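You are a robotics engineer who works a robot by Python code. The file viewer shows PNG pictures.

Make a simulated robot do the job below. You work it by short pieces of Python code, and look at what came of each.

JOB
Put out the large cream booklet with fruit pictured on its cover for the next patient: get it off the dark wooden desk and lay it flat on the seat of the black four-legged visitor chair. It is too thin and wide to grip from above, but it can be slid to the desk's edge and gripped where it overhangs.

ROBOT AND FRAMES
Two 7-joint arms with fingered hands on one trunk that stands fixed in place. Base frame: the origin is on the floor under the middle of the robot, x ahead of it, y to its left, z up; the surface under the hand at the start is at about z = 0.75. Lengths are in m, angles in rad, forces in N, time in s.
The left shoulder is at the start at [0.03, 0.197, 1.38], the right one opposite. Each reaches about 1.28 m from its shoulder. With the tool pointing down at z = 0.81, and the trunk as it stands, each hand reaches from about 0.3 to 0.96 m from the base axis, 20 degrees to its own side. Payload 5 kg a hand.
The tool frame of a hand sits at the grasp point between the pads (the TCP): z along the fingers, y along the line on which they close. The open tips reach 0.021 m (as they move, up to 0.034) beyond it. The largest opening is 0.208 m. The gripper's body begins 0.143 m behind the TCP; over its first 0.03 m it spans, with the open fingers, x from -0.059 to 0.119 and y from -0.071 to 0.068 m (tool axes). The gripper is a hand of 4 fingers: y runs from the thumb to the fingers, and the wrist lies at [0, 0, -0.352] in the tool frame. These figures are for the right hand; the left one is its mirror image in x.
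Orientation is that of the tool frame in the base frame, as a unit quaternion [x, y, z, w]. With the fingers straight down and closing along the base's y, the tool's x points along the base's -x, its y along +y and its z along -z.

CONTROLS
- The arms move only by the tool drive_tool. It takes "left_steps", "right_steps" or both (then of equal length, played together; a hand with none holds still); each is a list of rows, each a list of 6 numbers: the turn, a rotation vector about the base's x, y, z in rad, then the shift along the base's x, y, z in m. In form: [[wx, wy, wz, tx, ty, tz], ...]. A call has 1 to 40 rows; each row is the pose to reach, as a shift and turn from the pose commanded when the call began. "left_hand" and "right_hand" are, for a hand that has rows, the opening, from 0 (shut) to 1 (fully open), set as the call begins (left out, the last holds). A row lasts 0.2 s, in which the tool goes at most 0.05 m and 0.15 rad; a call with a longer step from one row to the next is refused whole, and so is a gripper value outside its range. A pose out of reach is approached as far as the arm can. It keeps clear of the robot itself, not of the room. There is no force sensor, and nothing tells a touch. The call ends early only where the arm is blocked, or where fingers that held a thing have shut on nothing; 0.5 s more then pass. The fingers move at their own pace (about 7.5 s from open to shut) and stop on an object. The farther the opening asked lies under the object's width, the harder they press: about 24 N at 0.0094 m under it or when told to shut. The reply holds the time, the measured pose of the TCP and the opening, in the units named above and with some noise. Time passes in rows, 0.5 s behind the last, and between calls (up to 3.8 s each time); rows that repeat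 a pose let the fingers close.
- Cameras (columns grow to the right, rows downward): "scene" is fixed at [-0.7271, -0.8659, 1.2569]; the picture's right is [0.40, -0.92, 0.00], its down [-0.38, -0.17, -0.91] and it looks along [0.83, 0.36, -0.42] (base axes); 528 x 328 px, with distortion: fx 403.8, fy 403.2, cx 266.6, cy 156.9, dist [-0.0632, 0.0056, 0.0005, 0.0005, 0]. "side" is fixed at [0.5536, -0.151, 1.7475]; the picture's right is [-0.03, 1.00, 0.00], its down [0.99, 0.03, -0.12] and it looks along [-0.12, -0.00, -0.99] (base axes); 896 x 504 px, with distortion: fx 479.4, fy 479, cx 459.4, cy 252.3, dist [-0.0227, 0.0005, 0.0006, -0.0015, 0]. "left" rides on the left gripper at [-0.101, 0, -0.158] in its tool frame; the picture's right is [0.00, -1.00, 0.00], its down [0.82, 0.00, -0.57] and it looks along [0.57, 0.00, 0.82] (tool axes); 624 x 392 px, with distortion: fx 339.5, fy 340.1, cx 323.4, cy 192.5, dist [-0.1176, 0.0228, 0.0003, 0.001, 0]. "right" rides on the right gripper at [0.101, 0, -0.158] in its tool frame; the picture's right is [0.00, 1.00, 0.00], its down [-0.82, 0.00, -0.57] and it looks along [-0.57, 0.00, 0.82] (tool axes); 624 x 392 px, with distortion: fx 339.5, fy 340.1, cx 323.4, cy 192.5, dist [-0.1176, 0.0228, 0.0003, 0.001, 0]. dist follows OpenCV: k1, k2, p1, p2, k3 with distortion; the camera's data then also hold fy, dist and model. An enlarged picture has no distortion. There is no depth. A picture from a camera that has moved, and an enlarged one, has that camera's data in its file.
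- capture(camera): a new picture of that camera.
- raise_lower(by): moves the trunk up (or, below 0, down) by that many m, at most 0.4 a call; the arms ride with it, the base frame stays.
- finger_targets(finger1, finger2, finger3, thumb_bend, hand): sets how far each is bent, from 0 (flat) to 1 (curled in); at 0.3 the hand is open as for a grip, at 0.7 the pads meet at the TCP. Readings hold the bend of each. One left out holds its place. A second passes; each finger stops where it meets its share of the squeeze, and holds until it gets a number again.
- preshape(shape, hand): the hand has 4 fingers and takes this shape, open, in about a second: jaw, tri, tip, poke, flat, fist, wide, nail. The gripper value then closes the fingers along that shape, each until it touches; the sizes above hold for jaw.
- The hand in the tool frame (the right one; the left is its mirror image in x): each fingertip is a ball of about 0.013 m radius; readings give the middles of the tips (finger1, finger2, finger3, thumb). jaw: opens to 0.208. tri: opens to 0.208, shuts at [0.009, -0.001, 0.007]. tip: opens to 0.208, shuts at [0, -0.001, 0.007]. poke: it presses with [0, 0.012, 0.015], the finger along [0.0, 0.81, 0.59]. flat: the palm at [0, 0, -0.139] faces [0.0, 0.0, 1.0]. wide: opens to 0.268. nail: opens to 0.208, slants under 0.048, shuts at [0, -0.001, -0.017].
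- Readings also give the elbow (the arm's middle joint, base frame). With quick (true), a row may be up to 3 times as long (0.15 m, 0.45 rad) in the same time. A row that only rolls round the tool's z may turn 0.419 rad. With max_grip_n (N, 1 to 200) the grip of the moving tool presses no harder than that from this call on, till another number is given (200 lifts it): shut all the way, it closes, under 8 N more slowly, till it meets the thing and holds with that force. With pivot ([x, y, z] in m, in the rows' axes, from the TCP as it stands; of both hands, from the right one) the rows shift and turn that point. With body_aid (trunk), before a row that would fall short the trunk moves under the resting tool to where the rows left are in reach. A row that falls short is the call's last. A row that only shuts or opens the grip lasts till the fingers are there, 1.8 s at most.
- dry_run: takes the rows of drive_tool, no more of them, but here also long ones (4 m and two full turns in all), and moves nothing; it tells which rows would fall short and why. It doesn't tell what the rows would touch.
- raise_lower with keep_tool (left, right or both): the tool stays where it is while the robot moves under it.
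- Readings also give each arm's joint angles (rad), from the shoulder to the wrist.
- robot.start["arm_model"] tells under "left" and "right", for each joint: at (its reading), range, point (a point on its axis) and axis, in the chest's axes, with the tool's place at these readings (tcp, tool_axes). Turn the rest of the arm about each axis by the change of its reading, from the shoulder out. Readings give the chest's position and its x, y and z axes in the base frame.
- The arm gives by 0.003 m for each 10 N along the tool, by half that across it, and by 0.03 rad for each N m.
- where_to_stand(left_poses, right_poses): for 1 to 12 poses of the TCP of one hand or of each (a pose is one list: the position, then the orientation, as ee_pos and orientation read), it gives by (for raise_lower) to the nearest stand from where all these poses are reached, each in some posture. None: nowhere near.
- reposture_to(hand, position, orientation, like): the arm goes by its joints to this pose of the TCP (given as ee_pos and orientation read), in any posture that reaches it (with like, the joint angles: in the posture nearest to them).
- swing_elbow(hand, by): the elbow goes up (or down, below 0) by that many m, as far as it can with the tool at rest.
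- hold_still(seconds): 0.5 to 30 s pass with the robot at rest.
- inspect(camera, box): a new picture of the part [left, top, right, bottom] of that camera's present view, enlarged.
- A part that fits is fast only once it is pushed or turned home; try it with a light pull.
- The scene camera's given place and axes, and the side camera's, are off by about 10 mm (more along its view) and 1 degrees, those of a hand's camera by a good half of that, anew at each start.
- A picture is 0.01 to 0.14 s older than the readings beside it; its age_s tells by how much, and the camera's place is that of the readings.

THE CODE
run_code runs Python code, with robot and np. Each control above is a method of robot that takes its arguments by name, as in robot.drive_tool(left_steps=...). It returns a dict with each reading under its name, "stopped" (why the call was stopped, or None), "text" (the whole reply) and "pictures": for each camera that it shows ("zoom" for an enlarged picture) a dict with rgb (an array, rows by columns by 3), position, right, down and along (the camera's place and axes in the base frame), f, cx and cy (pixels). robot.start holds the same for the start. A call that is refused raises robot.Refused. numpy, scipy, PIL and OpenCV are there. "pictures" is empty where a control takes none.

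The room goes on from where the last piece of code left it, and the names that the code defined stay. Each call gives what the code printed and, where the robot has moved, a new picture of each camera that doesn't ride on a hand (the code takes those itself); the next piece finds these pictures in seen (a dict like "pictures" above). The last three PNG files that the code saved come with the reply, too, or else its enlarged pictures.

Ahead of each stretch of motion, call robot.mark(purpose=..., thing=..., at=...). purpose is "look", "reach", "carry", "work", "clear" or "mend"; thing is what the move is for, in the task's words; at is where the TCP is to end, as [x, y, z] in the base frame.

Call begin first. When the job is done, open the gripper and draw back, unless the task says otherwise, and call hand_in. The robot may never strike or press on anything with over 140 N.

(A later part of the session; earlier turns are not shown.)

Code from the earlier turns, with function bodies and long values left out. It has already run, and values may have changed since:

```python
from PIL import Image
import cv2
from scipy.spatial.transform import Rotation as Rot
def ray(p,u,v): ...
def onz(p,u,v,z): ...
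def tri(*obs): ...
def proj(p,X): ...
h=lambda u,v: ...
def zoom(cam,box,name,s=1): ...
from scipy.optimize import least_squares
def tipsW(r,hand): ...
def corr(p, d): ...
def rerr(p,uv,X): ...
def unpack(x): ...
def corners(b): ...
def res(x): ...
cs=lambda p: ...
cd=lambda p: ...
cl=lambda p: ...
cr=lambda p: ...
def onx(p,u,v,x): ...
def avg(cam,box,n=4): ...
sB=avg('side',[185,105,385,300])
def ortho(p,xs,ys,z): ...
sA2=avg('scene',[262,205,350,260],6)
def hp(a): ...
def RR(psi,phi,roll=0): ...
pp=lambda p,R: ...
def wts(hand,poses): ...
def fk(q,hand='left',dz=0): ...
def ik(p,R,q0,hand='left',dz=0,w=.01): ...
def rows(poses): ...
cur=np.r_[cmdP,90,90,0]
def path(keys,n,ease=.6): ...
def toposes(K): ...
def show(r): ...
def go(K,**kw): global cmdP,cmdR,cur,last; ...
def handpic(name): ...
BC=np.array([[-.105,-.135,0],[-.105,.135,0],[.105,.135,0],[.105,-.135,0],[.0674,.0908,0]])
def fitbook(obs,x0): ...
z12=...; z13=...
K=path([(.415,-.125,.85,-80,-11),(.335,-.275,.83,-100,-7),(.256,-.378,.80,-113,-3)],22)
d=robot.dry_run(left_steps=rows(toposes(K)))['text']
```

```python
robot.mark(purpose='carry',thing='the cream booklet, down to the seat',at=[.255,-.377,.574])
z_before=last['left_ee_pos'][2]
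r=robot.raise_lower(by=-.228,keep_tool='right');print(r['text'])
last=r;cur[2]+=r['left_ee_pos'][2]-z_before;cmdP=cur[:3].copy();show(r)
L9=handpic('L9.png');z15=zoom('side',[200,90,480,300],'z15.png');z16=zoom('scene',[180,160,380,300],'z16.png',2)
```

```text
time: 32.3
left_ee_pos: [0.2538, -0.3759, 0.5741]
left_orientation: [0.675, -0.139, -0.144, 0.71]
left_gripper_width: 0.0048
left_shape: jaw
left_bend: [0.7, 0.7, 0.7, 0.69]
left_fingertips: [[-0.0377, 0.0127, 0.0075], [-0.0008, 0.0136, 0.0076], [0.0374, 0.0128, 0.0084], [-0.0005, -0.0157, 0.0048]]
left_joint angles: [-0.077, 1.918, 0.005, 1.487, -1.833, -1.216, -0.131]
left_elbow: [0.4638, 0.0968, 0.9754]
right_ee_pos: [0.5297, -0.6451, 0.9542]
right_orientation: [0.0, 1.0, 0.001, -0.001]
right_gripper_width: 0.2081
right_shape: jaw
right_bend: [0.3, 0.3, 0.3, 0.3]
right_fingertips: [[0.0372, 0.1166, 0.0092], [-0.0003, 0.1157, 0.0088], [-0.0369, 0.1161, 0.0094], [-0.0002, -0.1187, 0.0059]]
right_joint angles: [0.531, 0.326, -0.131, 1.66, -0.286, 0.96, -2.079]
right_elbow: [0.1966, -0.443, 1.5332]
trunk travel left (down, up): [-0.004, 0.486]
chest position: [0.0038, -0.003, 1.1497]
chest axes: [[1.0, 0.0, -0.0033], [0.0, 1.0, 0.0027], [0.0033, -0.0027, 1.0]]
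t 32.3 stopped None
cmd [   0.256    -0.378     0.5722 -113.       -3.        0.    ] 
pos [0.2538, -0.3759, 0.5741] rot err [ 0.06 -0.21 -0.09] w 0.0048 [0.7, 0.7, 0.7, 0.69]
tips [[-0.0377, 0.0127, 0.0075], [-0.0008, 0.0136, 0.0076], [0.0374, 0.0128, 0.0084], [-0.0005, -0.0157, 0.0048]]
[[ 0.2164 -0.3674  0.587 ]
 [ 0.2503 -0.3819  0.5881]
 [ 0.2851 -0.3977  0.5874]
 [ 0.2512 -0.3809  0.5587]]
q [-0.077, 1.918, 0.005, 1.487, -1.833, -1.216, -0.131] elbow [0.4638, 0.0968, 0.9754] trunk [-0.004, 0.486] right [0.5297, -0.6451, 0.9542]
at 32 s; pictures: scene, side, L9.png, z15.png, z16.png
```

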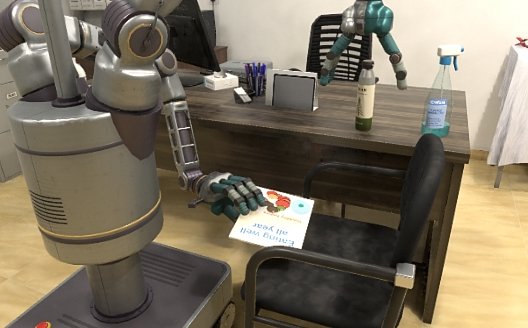

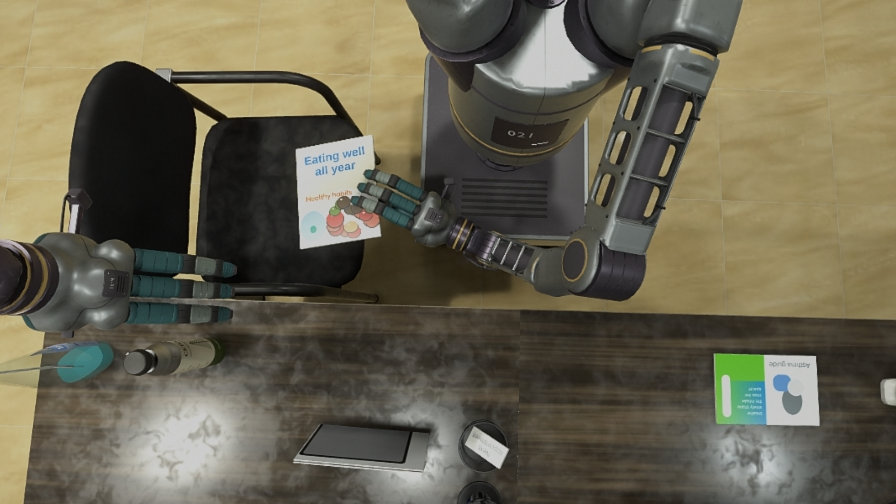

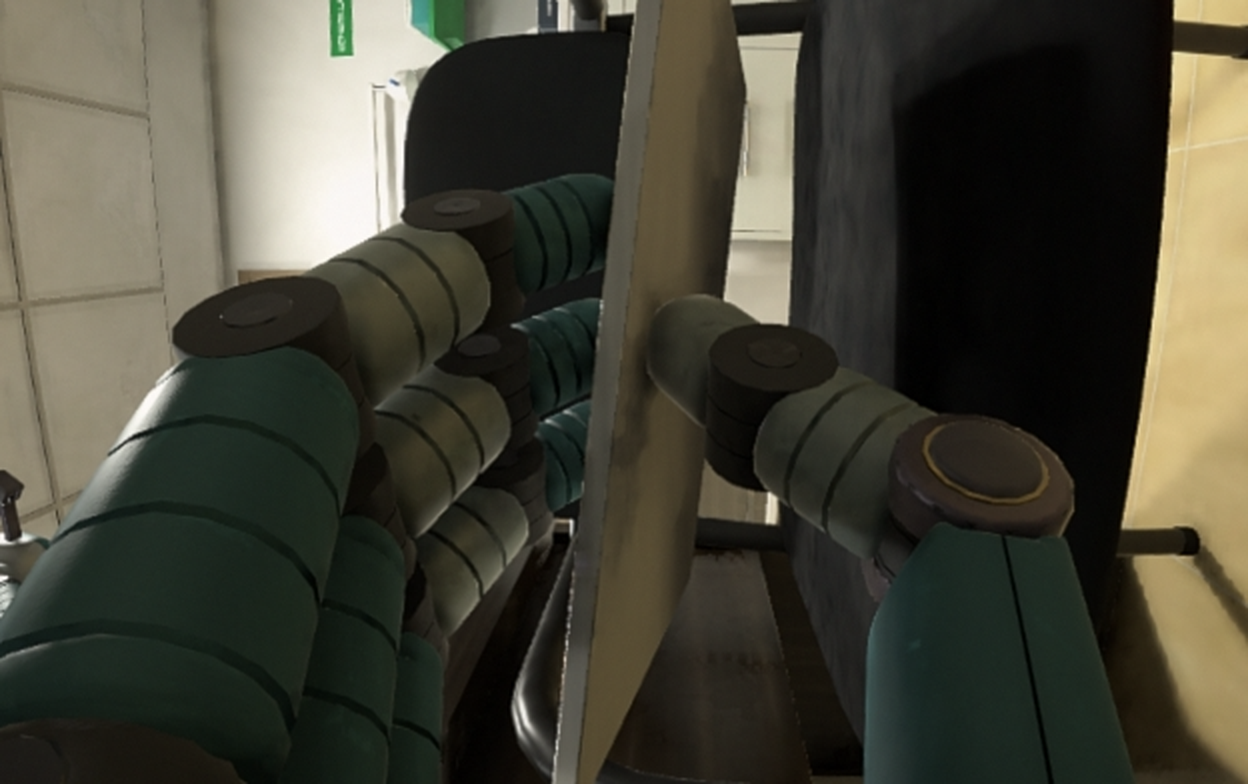

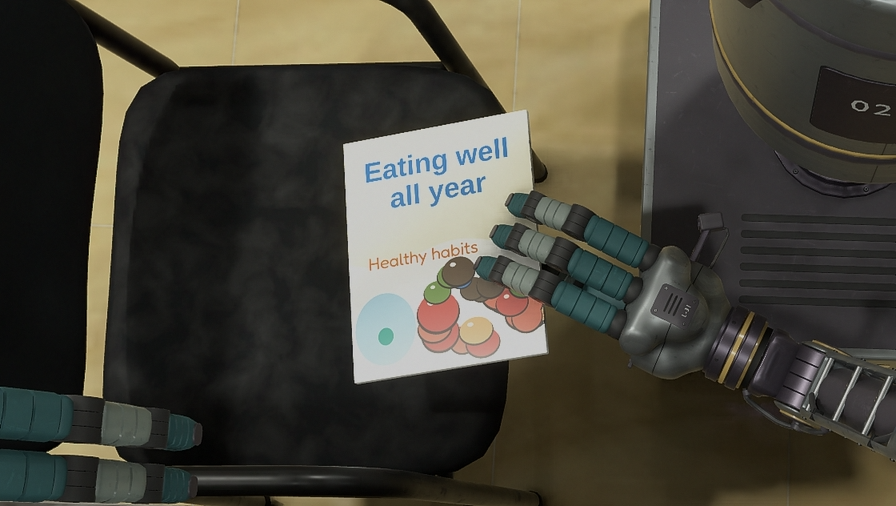

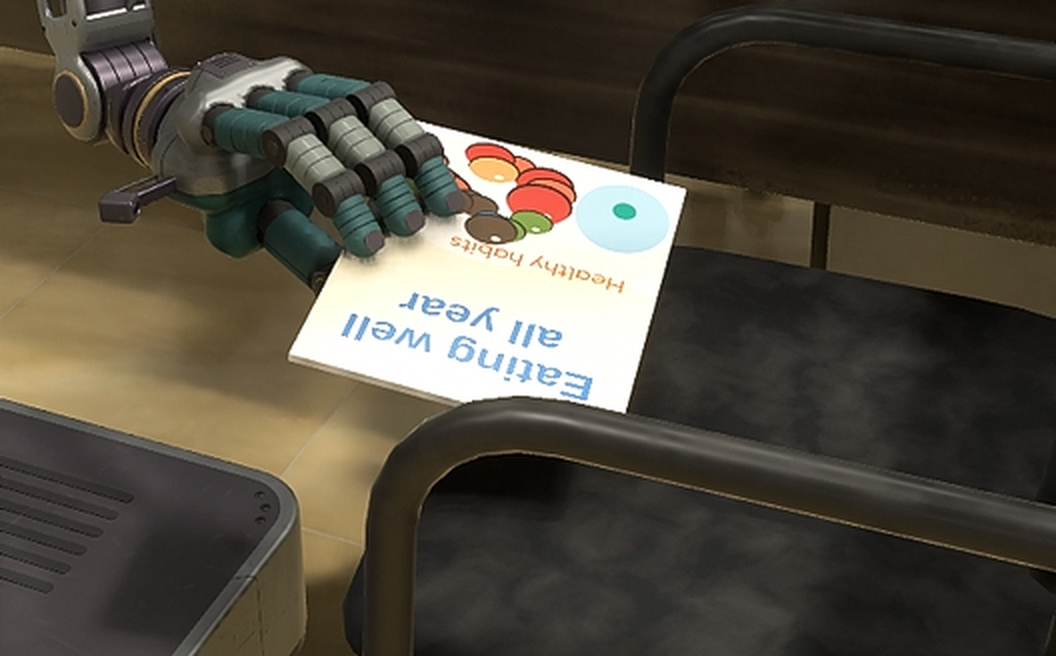

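```python
bc,bR=fitbook([(0,cd(z15),(527,110)),(1,cd(z15),(547,353)),(2,cd(z15),(355,383)),(3,cd(z15),(343,144)),(0,cs(z16),h(289,353)),(4,cs(z16),h(624,211)),(2,cs(z16),h(686,188))],[.25,-.45,.56,0,0,-1.4])
print('side front',[onz(cd(z15),u,v,.42) for u,v in[(508,370),(505,410)]],[onz(cd(sB),u,v,.42) for u,v in[(659,180),(659,260),(656,340)]])
print('scene front',[[onz(cs(sA2),*h(u,v),z) for z in(.43,.44,.45)] for u,v in[(130,360)]])
print('hand low sil',[[onz(cl(L9),*h(u,v),z) for z in(.38,.40,.42)] for u,v in[(1168,150),(1150,350)]])
for z,phi in[(.475,3),(.47,4),(.465,5),(.46,6),(.455,7),(.45,8),(.44,10)]:
    print(z,phi,robot.dry_run(left_steps=rows([([.256,-.39,z],RR(-113,phi))]))['text'].split('\n')[0])
Image.fromarray((255*(L9['rgb']/255.)**.4).astype(np.uint8)).resize((1248,784),Image.LANCZOS).save('L9g.png')
```

```text
centre [ 0.2573 -0.4528  0.5648] ypr [-80.6439   9.4235   5.2876] rms 0.0010388099979353853
[[ 0.1075 -0.3704  0.5698]
 [ 0.3734 -0.3308  0.5943]
 [ 0.4071 -0.5352  0.5599]
 [ 0.1411 -0.5748  0.5354]]
in tool: centre [ 0.0333 -0.0128  0.0688] normal [0.0126 0.9717 0.2358] 
tips in book [[-0.0933 -0.0257  0.0094]
 [-0.0739  0.0057  0.0108]
 [-0.0529  0.0376  0.0107]
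 [-0.07    0.004  -0.0183]]
side front [array([ 0.3692, -0.4048,  0.42  ]), array([ 0.4163, -0.4057,  0.42  ])] [array([ 0.1686, -0.411 ,  0.42  ]), array([ 0.2587, -0.4059,  0.42  ]), array([ 0.3475, -0.4042,  0.42  ])]
scene front [[array([ 0.3382, -0.4074,  0.43  ]), array([ 0.3251, -0.413 ,  0.44  ]), array([ 0.3121, -0.4185,  0.45  ])]]
hand low sil [[array([ 0.1854, -0.4497,  0.38  ]), array([ 0.1898, -0.4213,  0.4   ]), array([ 0.1942, -0.393 ,  0.42  ])], [array([ 0.261 , -0.4451,  0.38  ]), array([ 0.2571, -0.4173,  0.4   ]), array([ 0.2533, -0.3894,  0.42  ])]]
0.475 3 every row is in reach
0.47 4 every row is in reach
0.465 5 every row is in reach
0.46 6 every row is in reach
0.455 7 every row is in reach
0.45 8 every row is in reach
0.44 10 every row is in reach
at 32 s; pictures: scene, side, L9g.png
```

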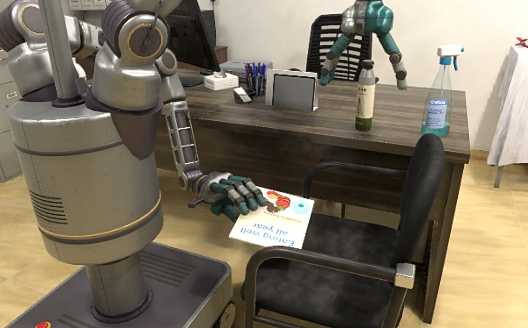

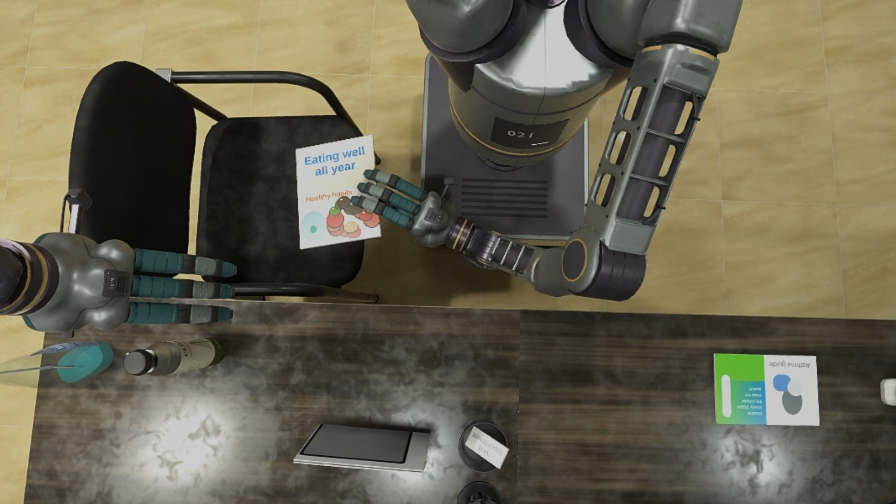

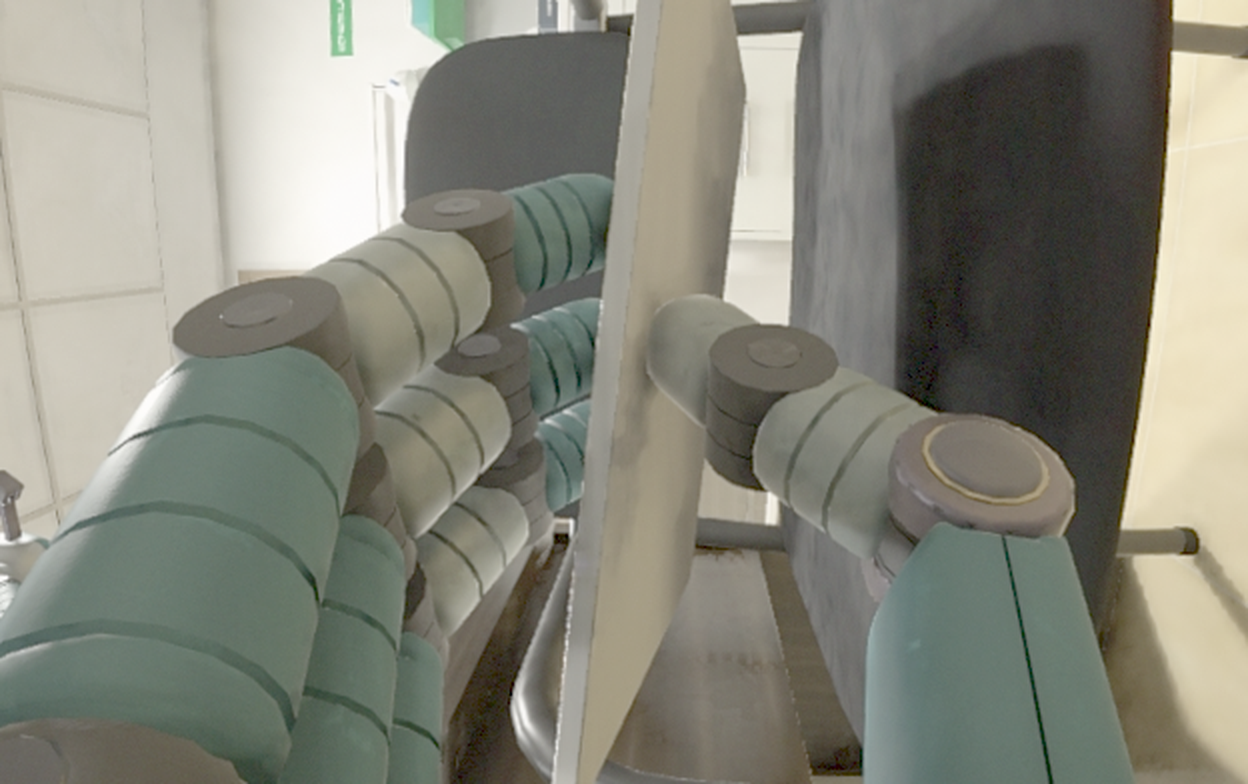

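```python
K=path([(.258,-.395,.52,-115,-1),(.258,-.397,.467,-115,5)],14)
d=robot.dry_run(left_steps=rows(toposes(K)))['text'];print(d)
if d.startswith('every'):
    robot.mark(purpose='carry',thing='the cream booklet, laid on the seat',at=[.257,-.395,.469])
    r=go(K)
    L10=handpic('L10.png');Image.fromarray((255*(L10['rgb']/255.)**.5).astype(np.uint8)).resize((1248,784),Image.LANCZOS).save('L10.png')
    z15=zoom('side',[200,90,480,300],'z15.png');z16=zoom('scene',[190,175,370,300],'z16.png',2)
```

```text
every row is in reach
left fingertips at the last pose, as now bent (base frame): [[0.219, -0.388, 0.482], [0.253, -0.404, 0.482], [0.286, -0.419, 0.482], [0.255, -0.398, 0.453]]
t 35.4 stopped None
cmd [   0.258   -0.397    0.467 -115.       5.       0.   ] 
pos [0.256, -0.3955, 0.4691] rot err [0.08 0.09 0.14] w 0.0039 [0.71, 0.71, 0.7, 0.69]
tips [[-0.0373, 0.0108, 0.0066], [-0.0002, 0.0124, 0.0066], [0.037, 0.0115, 0.0085], [0.0003, -0.0183, 0.0064]]
[[ 0.219  -0.3867  0.4794]
 [ 0.2526 -0.4024  0.4809]
 [ 0.2856 -0.4197  0.4797]
 [ 0.2542 -0.3999  0.4503]]
q [-0.131, 2.054, -0.035, 1.253, -1.824, -1.152, -0.03] elbow [0.4306, 0.06, 0.9233] trunk [-0.004, 0.486] right [0.5296, -0.6452, 0.9539]
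at 35 s; pictures: scene, side, L10.png, z15.png, z16.png
```

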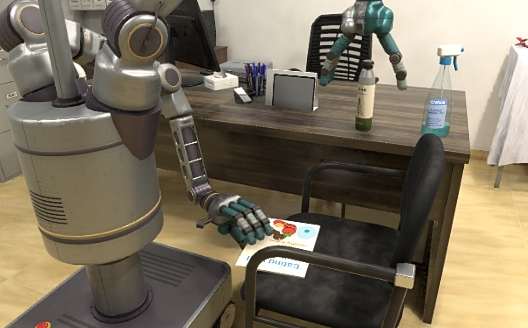

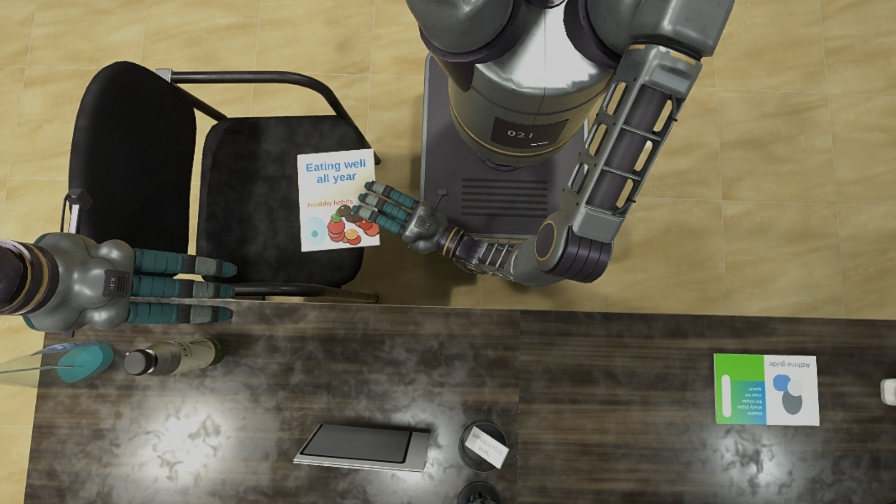

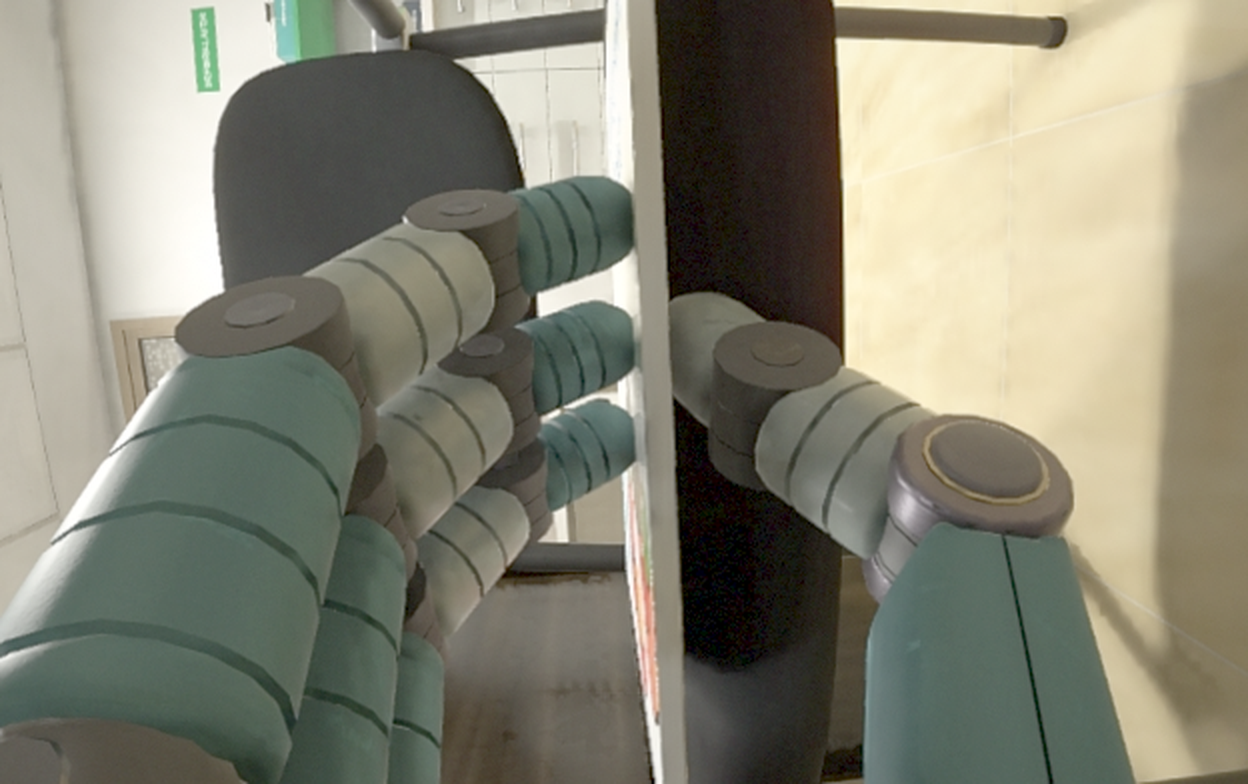

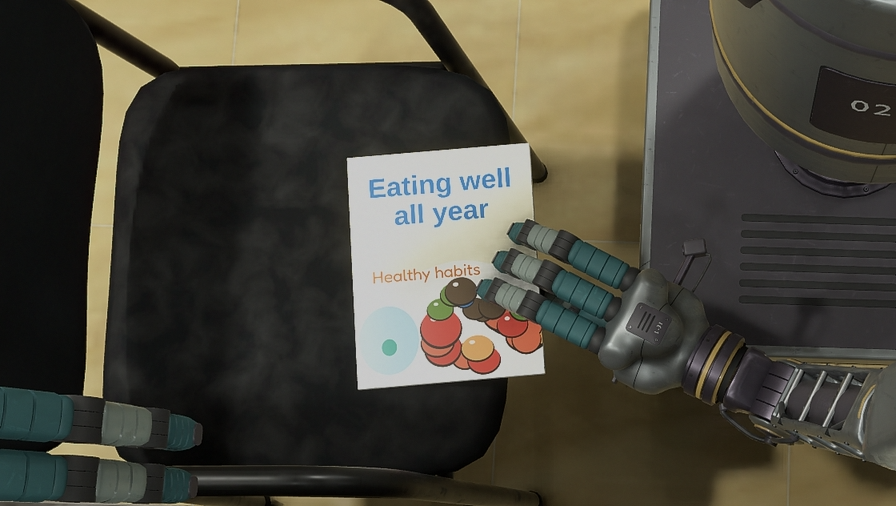

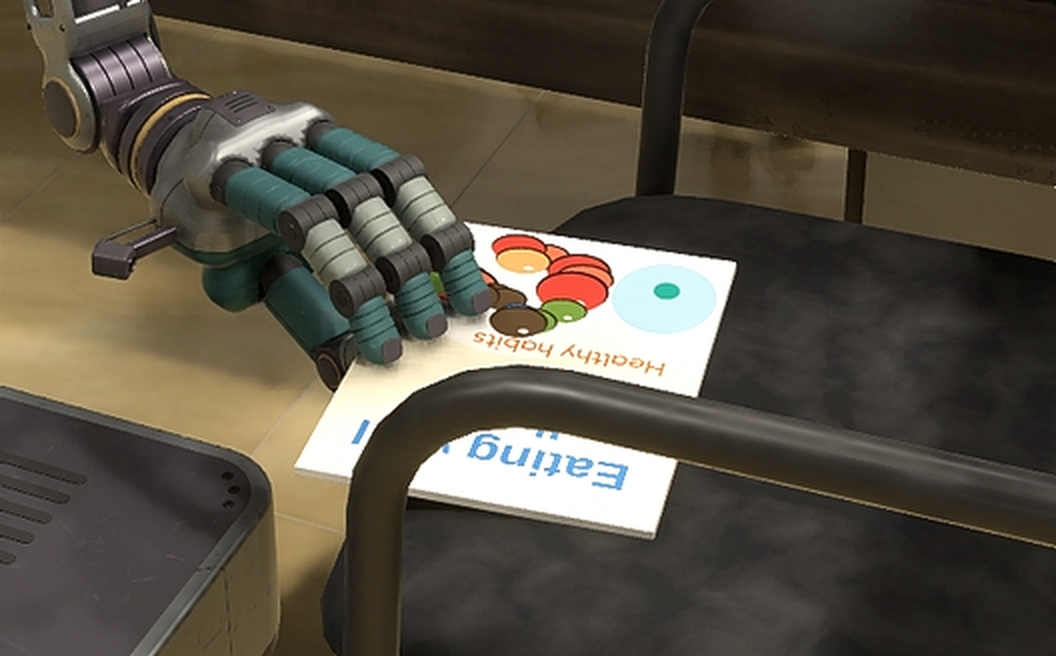

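```python
bc,bR=fitbook([(0,cd(z15),(528,143)),(1,cd(z15),(544,373)),(2,cd(z15),(358,389)),(3,cd(z15),(347,158)),(0,cs(z16),h(295,467)),(4,cs(z16),h(666,291)),(2,cs(z16),h(736,262)),(3,cs(z16),h(655,532))],[.25,-.45,.47,0,0,-1.4])
robot.mark(purpose='clear',thing='let go of the cream booklet on the seat',at=[.257,-.385,.469])
r=go(path([(.259,-.386,.467,-115,6)],9),left_hand=.29)
def handg(n):
    p=robot.capture(camera='left')['pictures']['left'];Image.fromarray((255*(p['rgb']/255.)**.6).astype(np.uint8)).resize((1248,784),Image.LANCZOS).save(n);return p
L11=handg('L11.png');z15=zoom('side',[200,90,480,300],'z15.png');z16=zoom('scene',[190,175,370,300],'z16.png',2)
```

```text
centre [ 0.2561 -0.4728  0.469 ] ypr [-83.0769   0.4444   0.3744] rms 0.0012011951716741679
[[ 0.1094 -0.3848  0.469 ]
 [ 0.3774 -0.3523  0.4707]
 [ 0.4027 -0.5607  0.4691]
 [ 0.1347 -0.5933  0.4673]]
in tool: centre [0.0325 0.0062 0.0698] normal [-0.0035  0.997  -0.0779] 
tips in book [[-0.09   -0.0263  0.0098]
 [-0.0704  0.0051  0.0113]
 [-0.0492  0.0358  0.0101]
 [-0.0724  0.0068 -0.0193]]
t 37.5 stopped None
cmd [   0.259   -0.386    0.467 -115.       6.       0.   ] 
pos [0.2594, -0.3838, 0.4692] rot err [0.03 0.24 0.09] w 0.0615 [0.58, 0.59, 0.58, 0.58]
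tips [[-0.0374, 0.0425, 0.0083], [-0.0005, 0.0421, 0.008], [0.037, 0.0434, 0.0082], [0.0002, -0.046, 0.0052]]
[[ 0.2203 -0.3796  0.5108]
 [ 0.2539 -0.3948  0.5103]
 [ 0.2878 -0.4109  0.5114]
 [ 0.2592 -0.3842  0.4229]]
q [-0.126, 2.033, -0.047, 1.285, -1.822, -1.143, -0.044] elbow [0.4374, 0.0665, 0.9335] trunk [-0.004, 0.486] right [0.5296, -0.6452, 0.9539]
at 38 s; pictures: scene, side, L11.png, z15.png, z16.png
```

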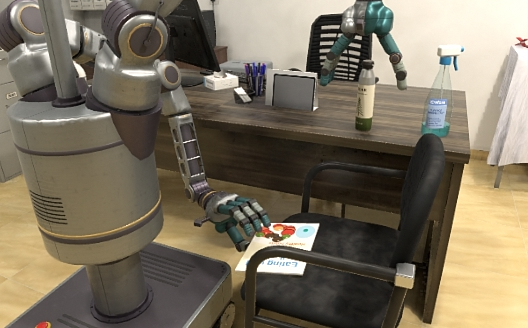

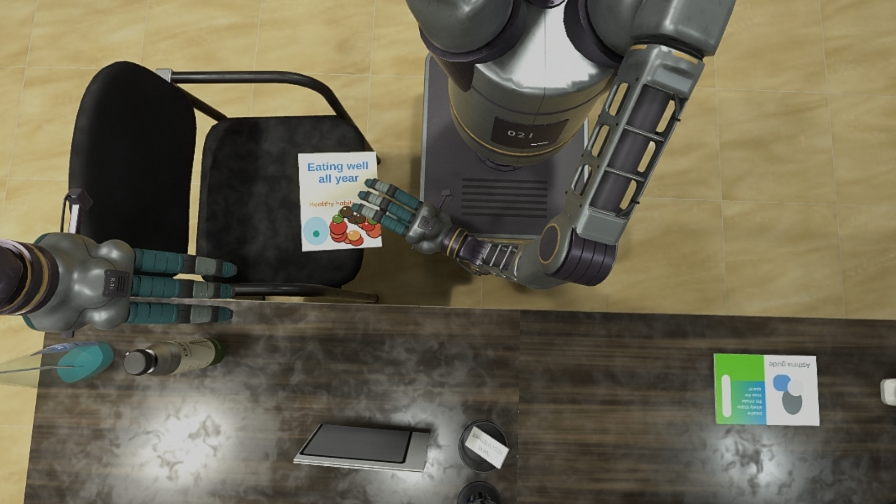

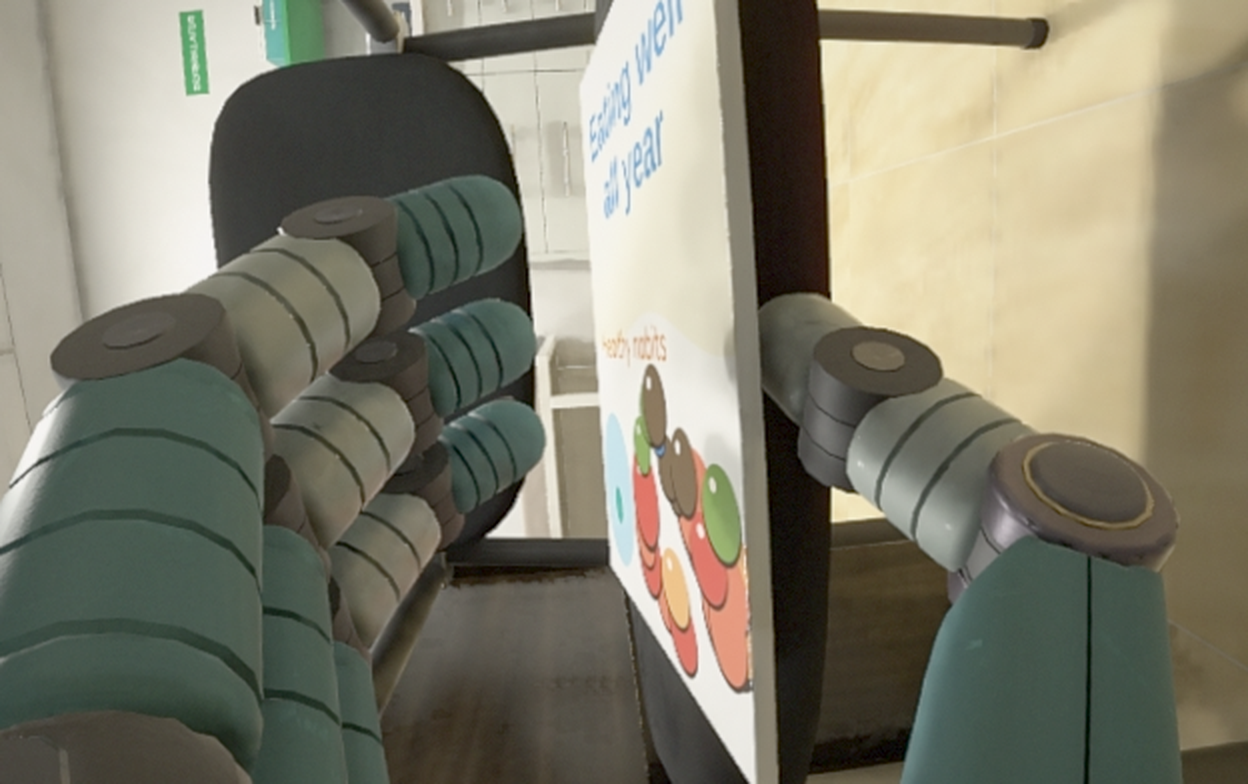

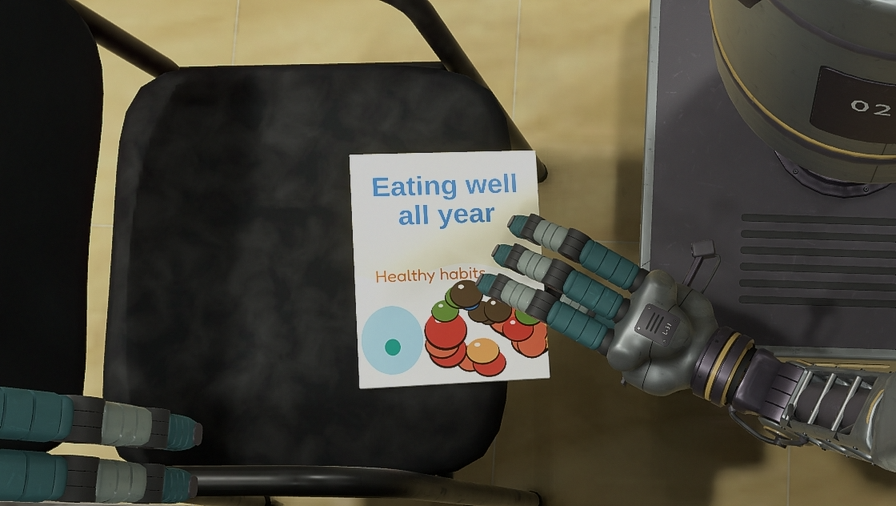

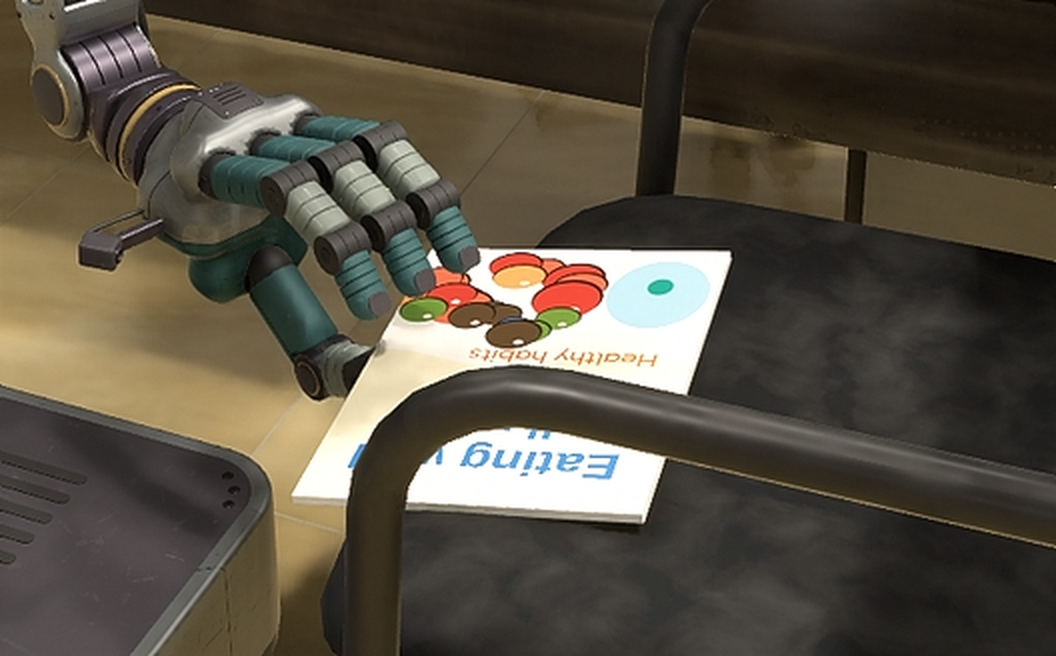

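```python
bc,bR=fitbook([(0,cd(z15),(535,151)),(1,cd(z15),(550,377)),(2,cd(z15),(359.5,388)),(3,cd(z15),(349,155)),(0,cs(z16),h(291,494)),(4,cs(z16),h(660,287)),(2,cs(z16),h(731,252)),(3,cs(z16),h(645,515))],[.25,-.45,.47,0,0,-1.4])
print(bR.apply([0,0,1]))
L12=robot.capture(camera='left')['pictures']['left']
print('change',np.abs(cv2.GaussianBlur(L12['rgb'].astype(np.float32)-L11['rgb'],(0,0),1.5)).max())
zl=robot.inspect(camera='left',box=[340,130,450,220])['pictures']['zoom'];Image.fromarray((255*(zl['rgb']/255.)**.5).astype(np.uint8)).resize((1248,784),Image.LANCZOS).save('zl.png')
# near edge (lower) from the hand camera, cut with the vertical plane of that edge
A_,B_=bc+bR.apply(BC[:2]);n=np.cross(B_-A_,[0,0,1])
for uv in[(721,100),(742,100),(733,350),(759,350),(746,600),(772,600)]:
    o,rr=ray(cl(L11),*h(*uv));print(uv,o+rr*((A_-o)@n)/(rr@n))
```

```text
centre [ 0.2566 -0.4686  0.4615] ypr [-83.4638  -8.569   -0.3496] rms 0.001173626564813087
[[ 0.1107 -0.3807  0.4466]
 [ 0.3789 -0.3502  0.445 ]
 [ 0.4026 -0.5565  0.4763]
 [ 0.1343 -0.587   0.4779]]
in tool: centre [0.0332 0.0005 0.0785] normal [-0.0765  0.9698 -0.2316] 
tips in book [[-0.0842 -0.0263  0.0624]
 [-0.0655  0.0054  0.0593]
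 [-0.0457  0.0372  0.0576]
 [-0.0884  0.0124 -0.0256]]
[-0.0109  0.1487  0.9888]
change 1.7746301
(721, 100) [ 0.1946 -0.3712  0.4462]
(742, 100) [ 0.1947 -0.3711  0.4408]
(733, 350) [ 0.2569 -0.3641  0.4464]
(759, 350) [ 0.2573 -0.364   0.4397]
(746, 600) [ 0.3216 -0.3567  0.4457]
(772, 600) [ 0.3223 -0.3566  0.4387]
at 38 s; pictures: zl.png
```

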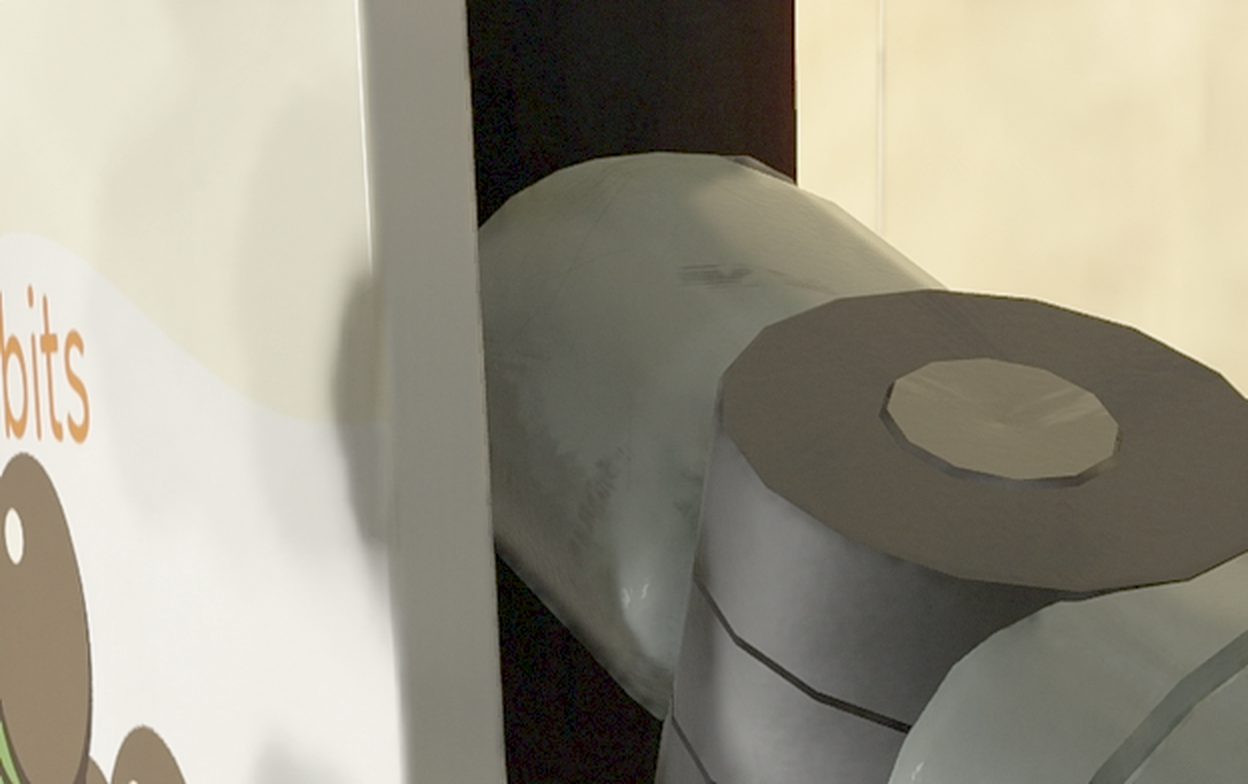

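```python
THB=np.array([0,-.046,.0052]);OFF=np.array([-.001,.002,.002])
def tk(x,y,z,psi,phi): return list(np.array([x,y,z])-RR(psi,phi).apply(THB)-OFF)+[psi,phi]
K1=path([tk(.261,-.353,.418,-113,18),tk(.262,-.337,.431,-110,31),tk(.262,-.343,.445,-108,40)],12)
th=np.array([k[:3]+OFF+RR(*k[3:]).apply(THB) for k in K1]);print((np.hypot(th[:,1]+.3635,th[:,2]-.44)-.015).round(4))
push=[tk(.262,-.352,.447,-107,42),tk(.262,-.402,.466,-104,49),tk(.262,-.43,.470,-103,52)]
d=robot.dry_run(left_steps=rows(toposes(list(K1)+[np.array(k) for k in push+[tk(.262,-.5,.48,-100,56)]])))['text'];print(d)
if d.startswith('every'):
    robot.mark(purpose='reach',thing='near edge of the cream booklet',at=list(map(float,K1[-1][:3])))
    r=go(K1)
    if not r['stopped']:
        K=path(push,12)
        robot.mark(purpose='work',thing='push the cream booklet onto the flat of the seat',at=list(map(float,K[-1][:3])))
        r=go(K)
    L13=handg('L13.png');z15=zoom('side',[200,90,480,300],'z15.png');z16=zoom('scene',[210,175,390,300],'z16.png',2)
```

```text
[0.0096 0.0074 0.0067 0.0081 0.0099 0.0109 0.0118 0.0128 0.0126 0.0103
 0.0078 0.0061]
every row is in reach
left fingertips at the last pose, as now bent (base frame): [[0.212, -0.568, 0.528], [0.249, -0.574, 0.527], [0.285, -0.581, 0.528], [0.262, -0.5, 0.481]]
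t 40.4 stopped None
cmd [   0.2551   -0.3693    0.4816 -108.       40.        0.    ] 
pos [0.2531, -0.3678, 0.484] rot err [-0.06  0.04  0.09] w 0.0615 [0.58, 0.59, 0.58, 0.58]
tips [[-0.0374, 0.0425, 0.0083], [-0.0004, 0.0418, 0.008], [0.037, 0.0434, 0.0082], [0.0002, -0.046, 0.0052]]
[[ 0.2072 -0.3883  0.5113]
 [ 0.2426 -0.399   0.5109]
 [ 0.2778 -0.4117  0.512 ]
 [ 0.2611 -0.3436  0.4454]]
q [-0.328, 1.682, 0.066, 1.874, -1.012, -0.572, -0.607] elbow [0.4747, 0.0193, 1.1137] trunk [-0.004, 0.486] right [0.5297, -0.6451, 0.9538]
t 43.2 stopped None
cmd [   0.2556   -0.4642    0.5004 -103.       52.        0.    ] 
pos [0.2532, -0.4628, 0.504] rot err [ 0.04  0.05 -0.26] w 0.061 [0.58, 0.59, 0.58, 0.58]
tips [[-0.0374, 0.0425, 0.0083], [-0.0004, 0.0418, 0.008], [0.037, 0.0434, 0.0082], [0.0, -0.0457, 0.0058]]
[[ 0.208  -0.4918  0.5236]
 [ 0.2441 -0.4996  0.5234]
 [ 0.2802 -0.5095  0.5242]
 [ 0.2606 -0.4312  0.4713]]
q [-0.691, 1.614, 0.112, 1.806, -0.539, -0.415, -0.586] elbow [0.3954, -0.1146, 1.1965] trunk [-0.004, 0.486] right [0.5296, -0.6451, 0.9538]
at 43 s; pictures: scene, side, L13.png, z15.png, z16.png
```

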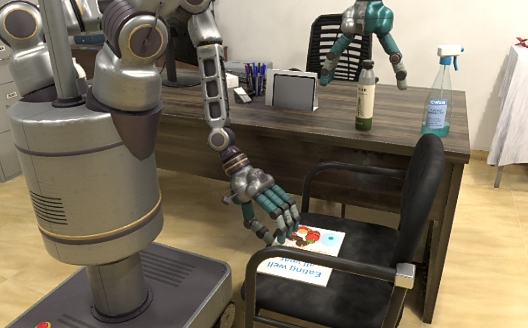

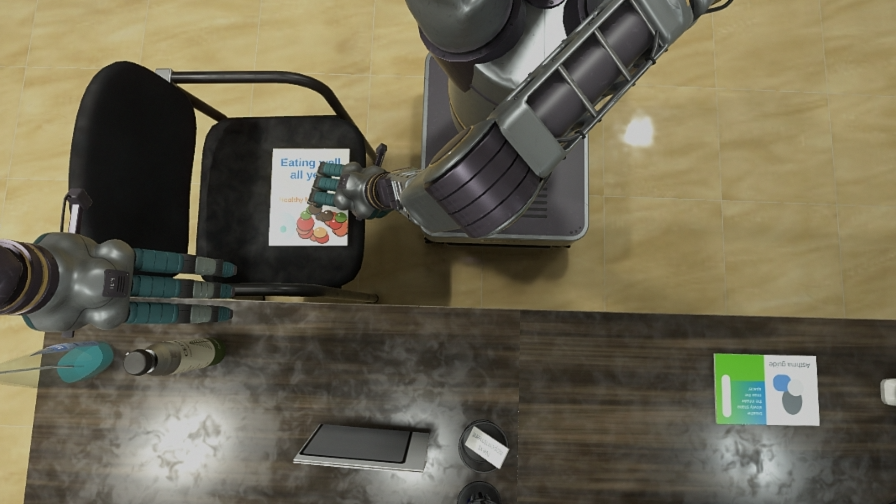

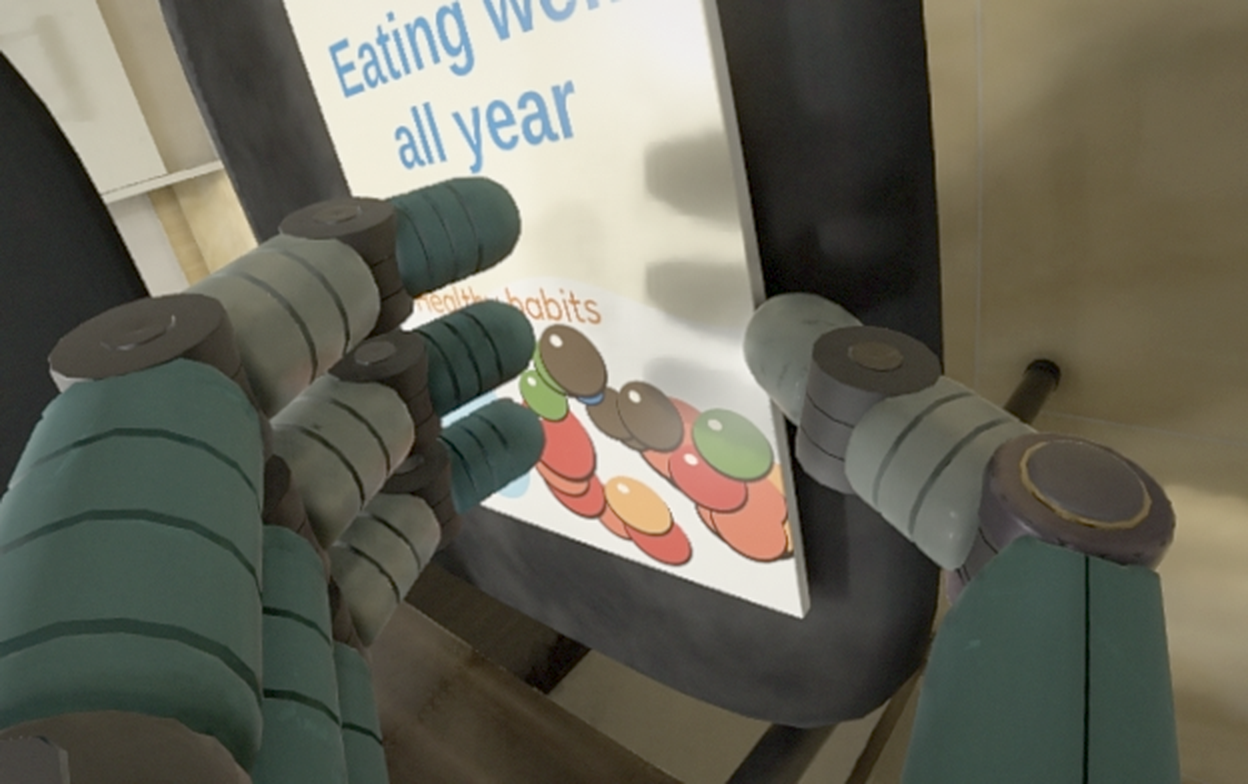

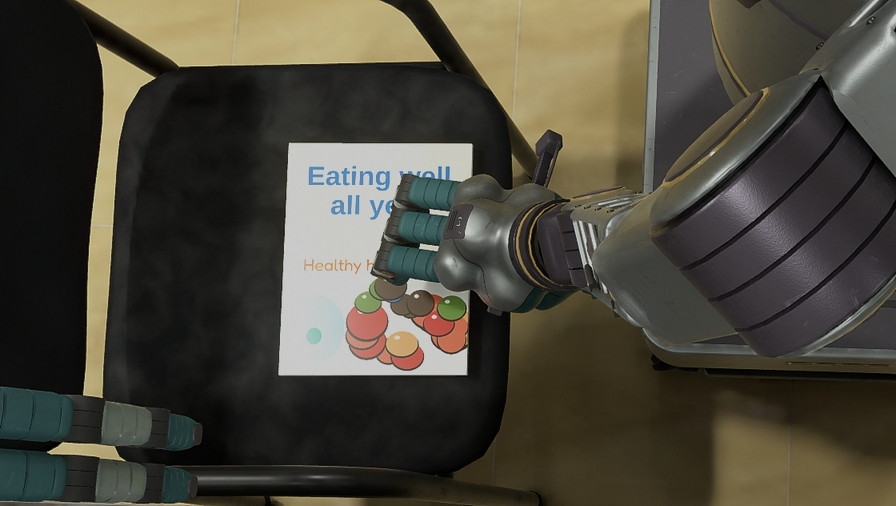

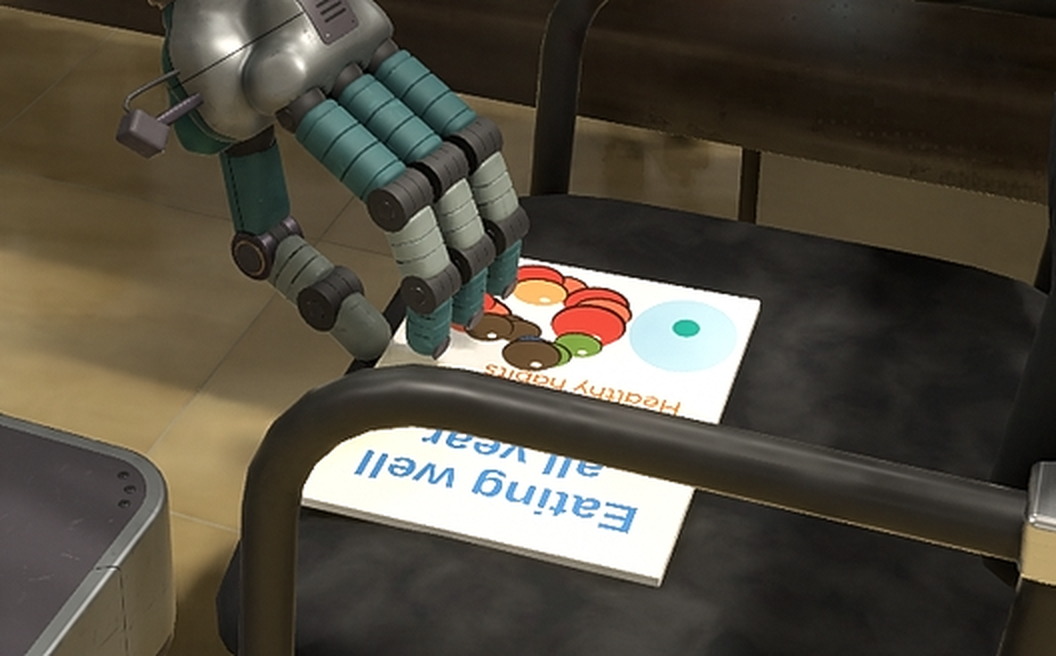

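```python
bc,bR=fitbook([(0,cd(z15),(472,143.5)),(1,cd(z15),(467,375)),(2,cd(z15),(279,375)),(3,cd(z15),(289,143)),(4,cs(z16),h(686,328)),(2,cs(z16),h(760,299)),(3,cs(z16),h(660,579))],[.25,-.55,.47,0,0,-1.5])
t0=tipsW(last,'left')[3];dirn=(bc-t0)[:2];k=dirn[0]/dirn[1];print(k)
k=float(np.clip(k,-.2,.2))
K=path([tk(.262-.028*k,-.458,.4725,-102,54),tk(.262-.057*k,-.487,.4765,-101,56)],9)
robot.mark(purpose='work',thing='push the cream booklet to the middle of the seat',at=list(map(float,K[-1][:3])))
r=go(K)
if not r['stopped']:
    K=path([tk(.257,-.468,.492,-101,56),(.29,-.43,.68,-98,58)],12)
    d=robot.dry_run(left_steps=rows(toposes(K)))['text'];print(d)
L14=handg('L14.png');z15=zoom('side',[200,90,480,300],'z15.png');z16=zoom('scene',[230,175,410,300],'z16.png',2)
```

```text
centre [ 0.2514 -0.5503  0.4688] ypr [-87.8531  -0.1431   0.1555] rms 0.0009343856813348947
[[ 0.1126 -0.4504  0.4682]
 [ 0.3824 -0.4403  0.4689]
 [ 0.3902 -0.6502  0.4694]
 [ 0.1204 -0.6603  0.4687]]
in tool: centre [0.0184 0.0458 0.0804] normal [-0.0042  0.6139 -0.7894] 
tips in book [[-0.06   -0.0411  0.0551]
 [-0.0508 -0.0052  0.0547]
 [-0.0396  0.0305  0.0554]
 [-0.1187  0.0137  0.0028]]
0.07740757403309678
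t 45.6 stopped None
cmd [   0.2519   -0.5236    0.5045 -101.       56.        0.    ] 
pos [0.2502, -0.5224, 0.5085] rot err [-0.01 -0.16 -0.11] w 0.0608 [0.58, 0.59, 0.58, 0.58]
tips [[-0.0374, 0.0425, 0.0083], [-0.0004, 0.0418, 0.008], [0.037, 0.0434, 0.0082], [0.0, -0.0457, 0.0058]]
[[ 0.2058 -0.5543  0.5253]
 [ 0.2422 -0.5607  0.5252]
 [ 0.2786 -0.5693  0.5261]
 [ 0.257  -0.4884  0.4781]]
q [-0.836, 1.62, 0.124, 1.684, -0.407, -0.288, -0.527] elbow [0.3459, -0.1603, 1.2094] trunk [-0.004, 0.486] right [0.5296, -0.6453, 0.9537]
every row is in reach
left fingertips at the last pose, as now bent (base frame): [[0.246, -0.463, 0.698], [0.283, -0.469, 0.698], [0.319, -0.474, 0.698], [0.294, -0.393, 0.653]]
at 46 s; pictures: scene, side, L14.png, z15.png, z16.png
```

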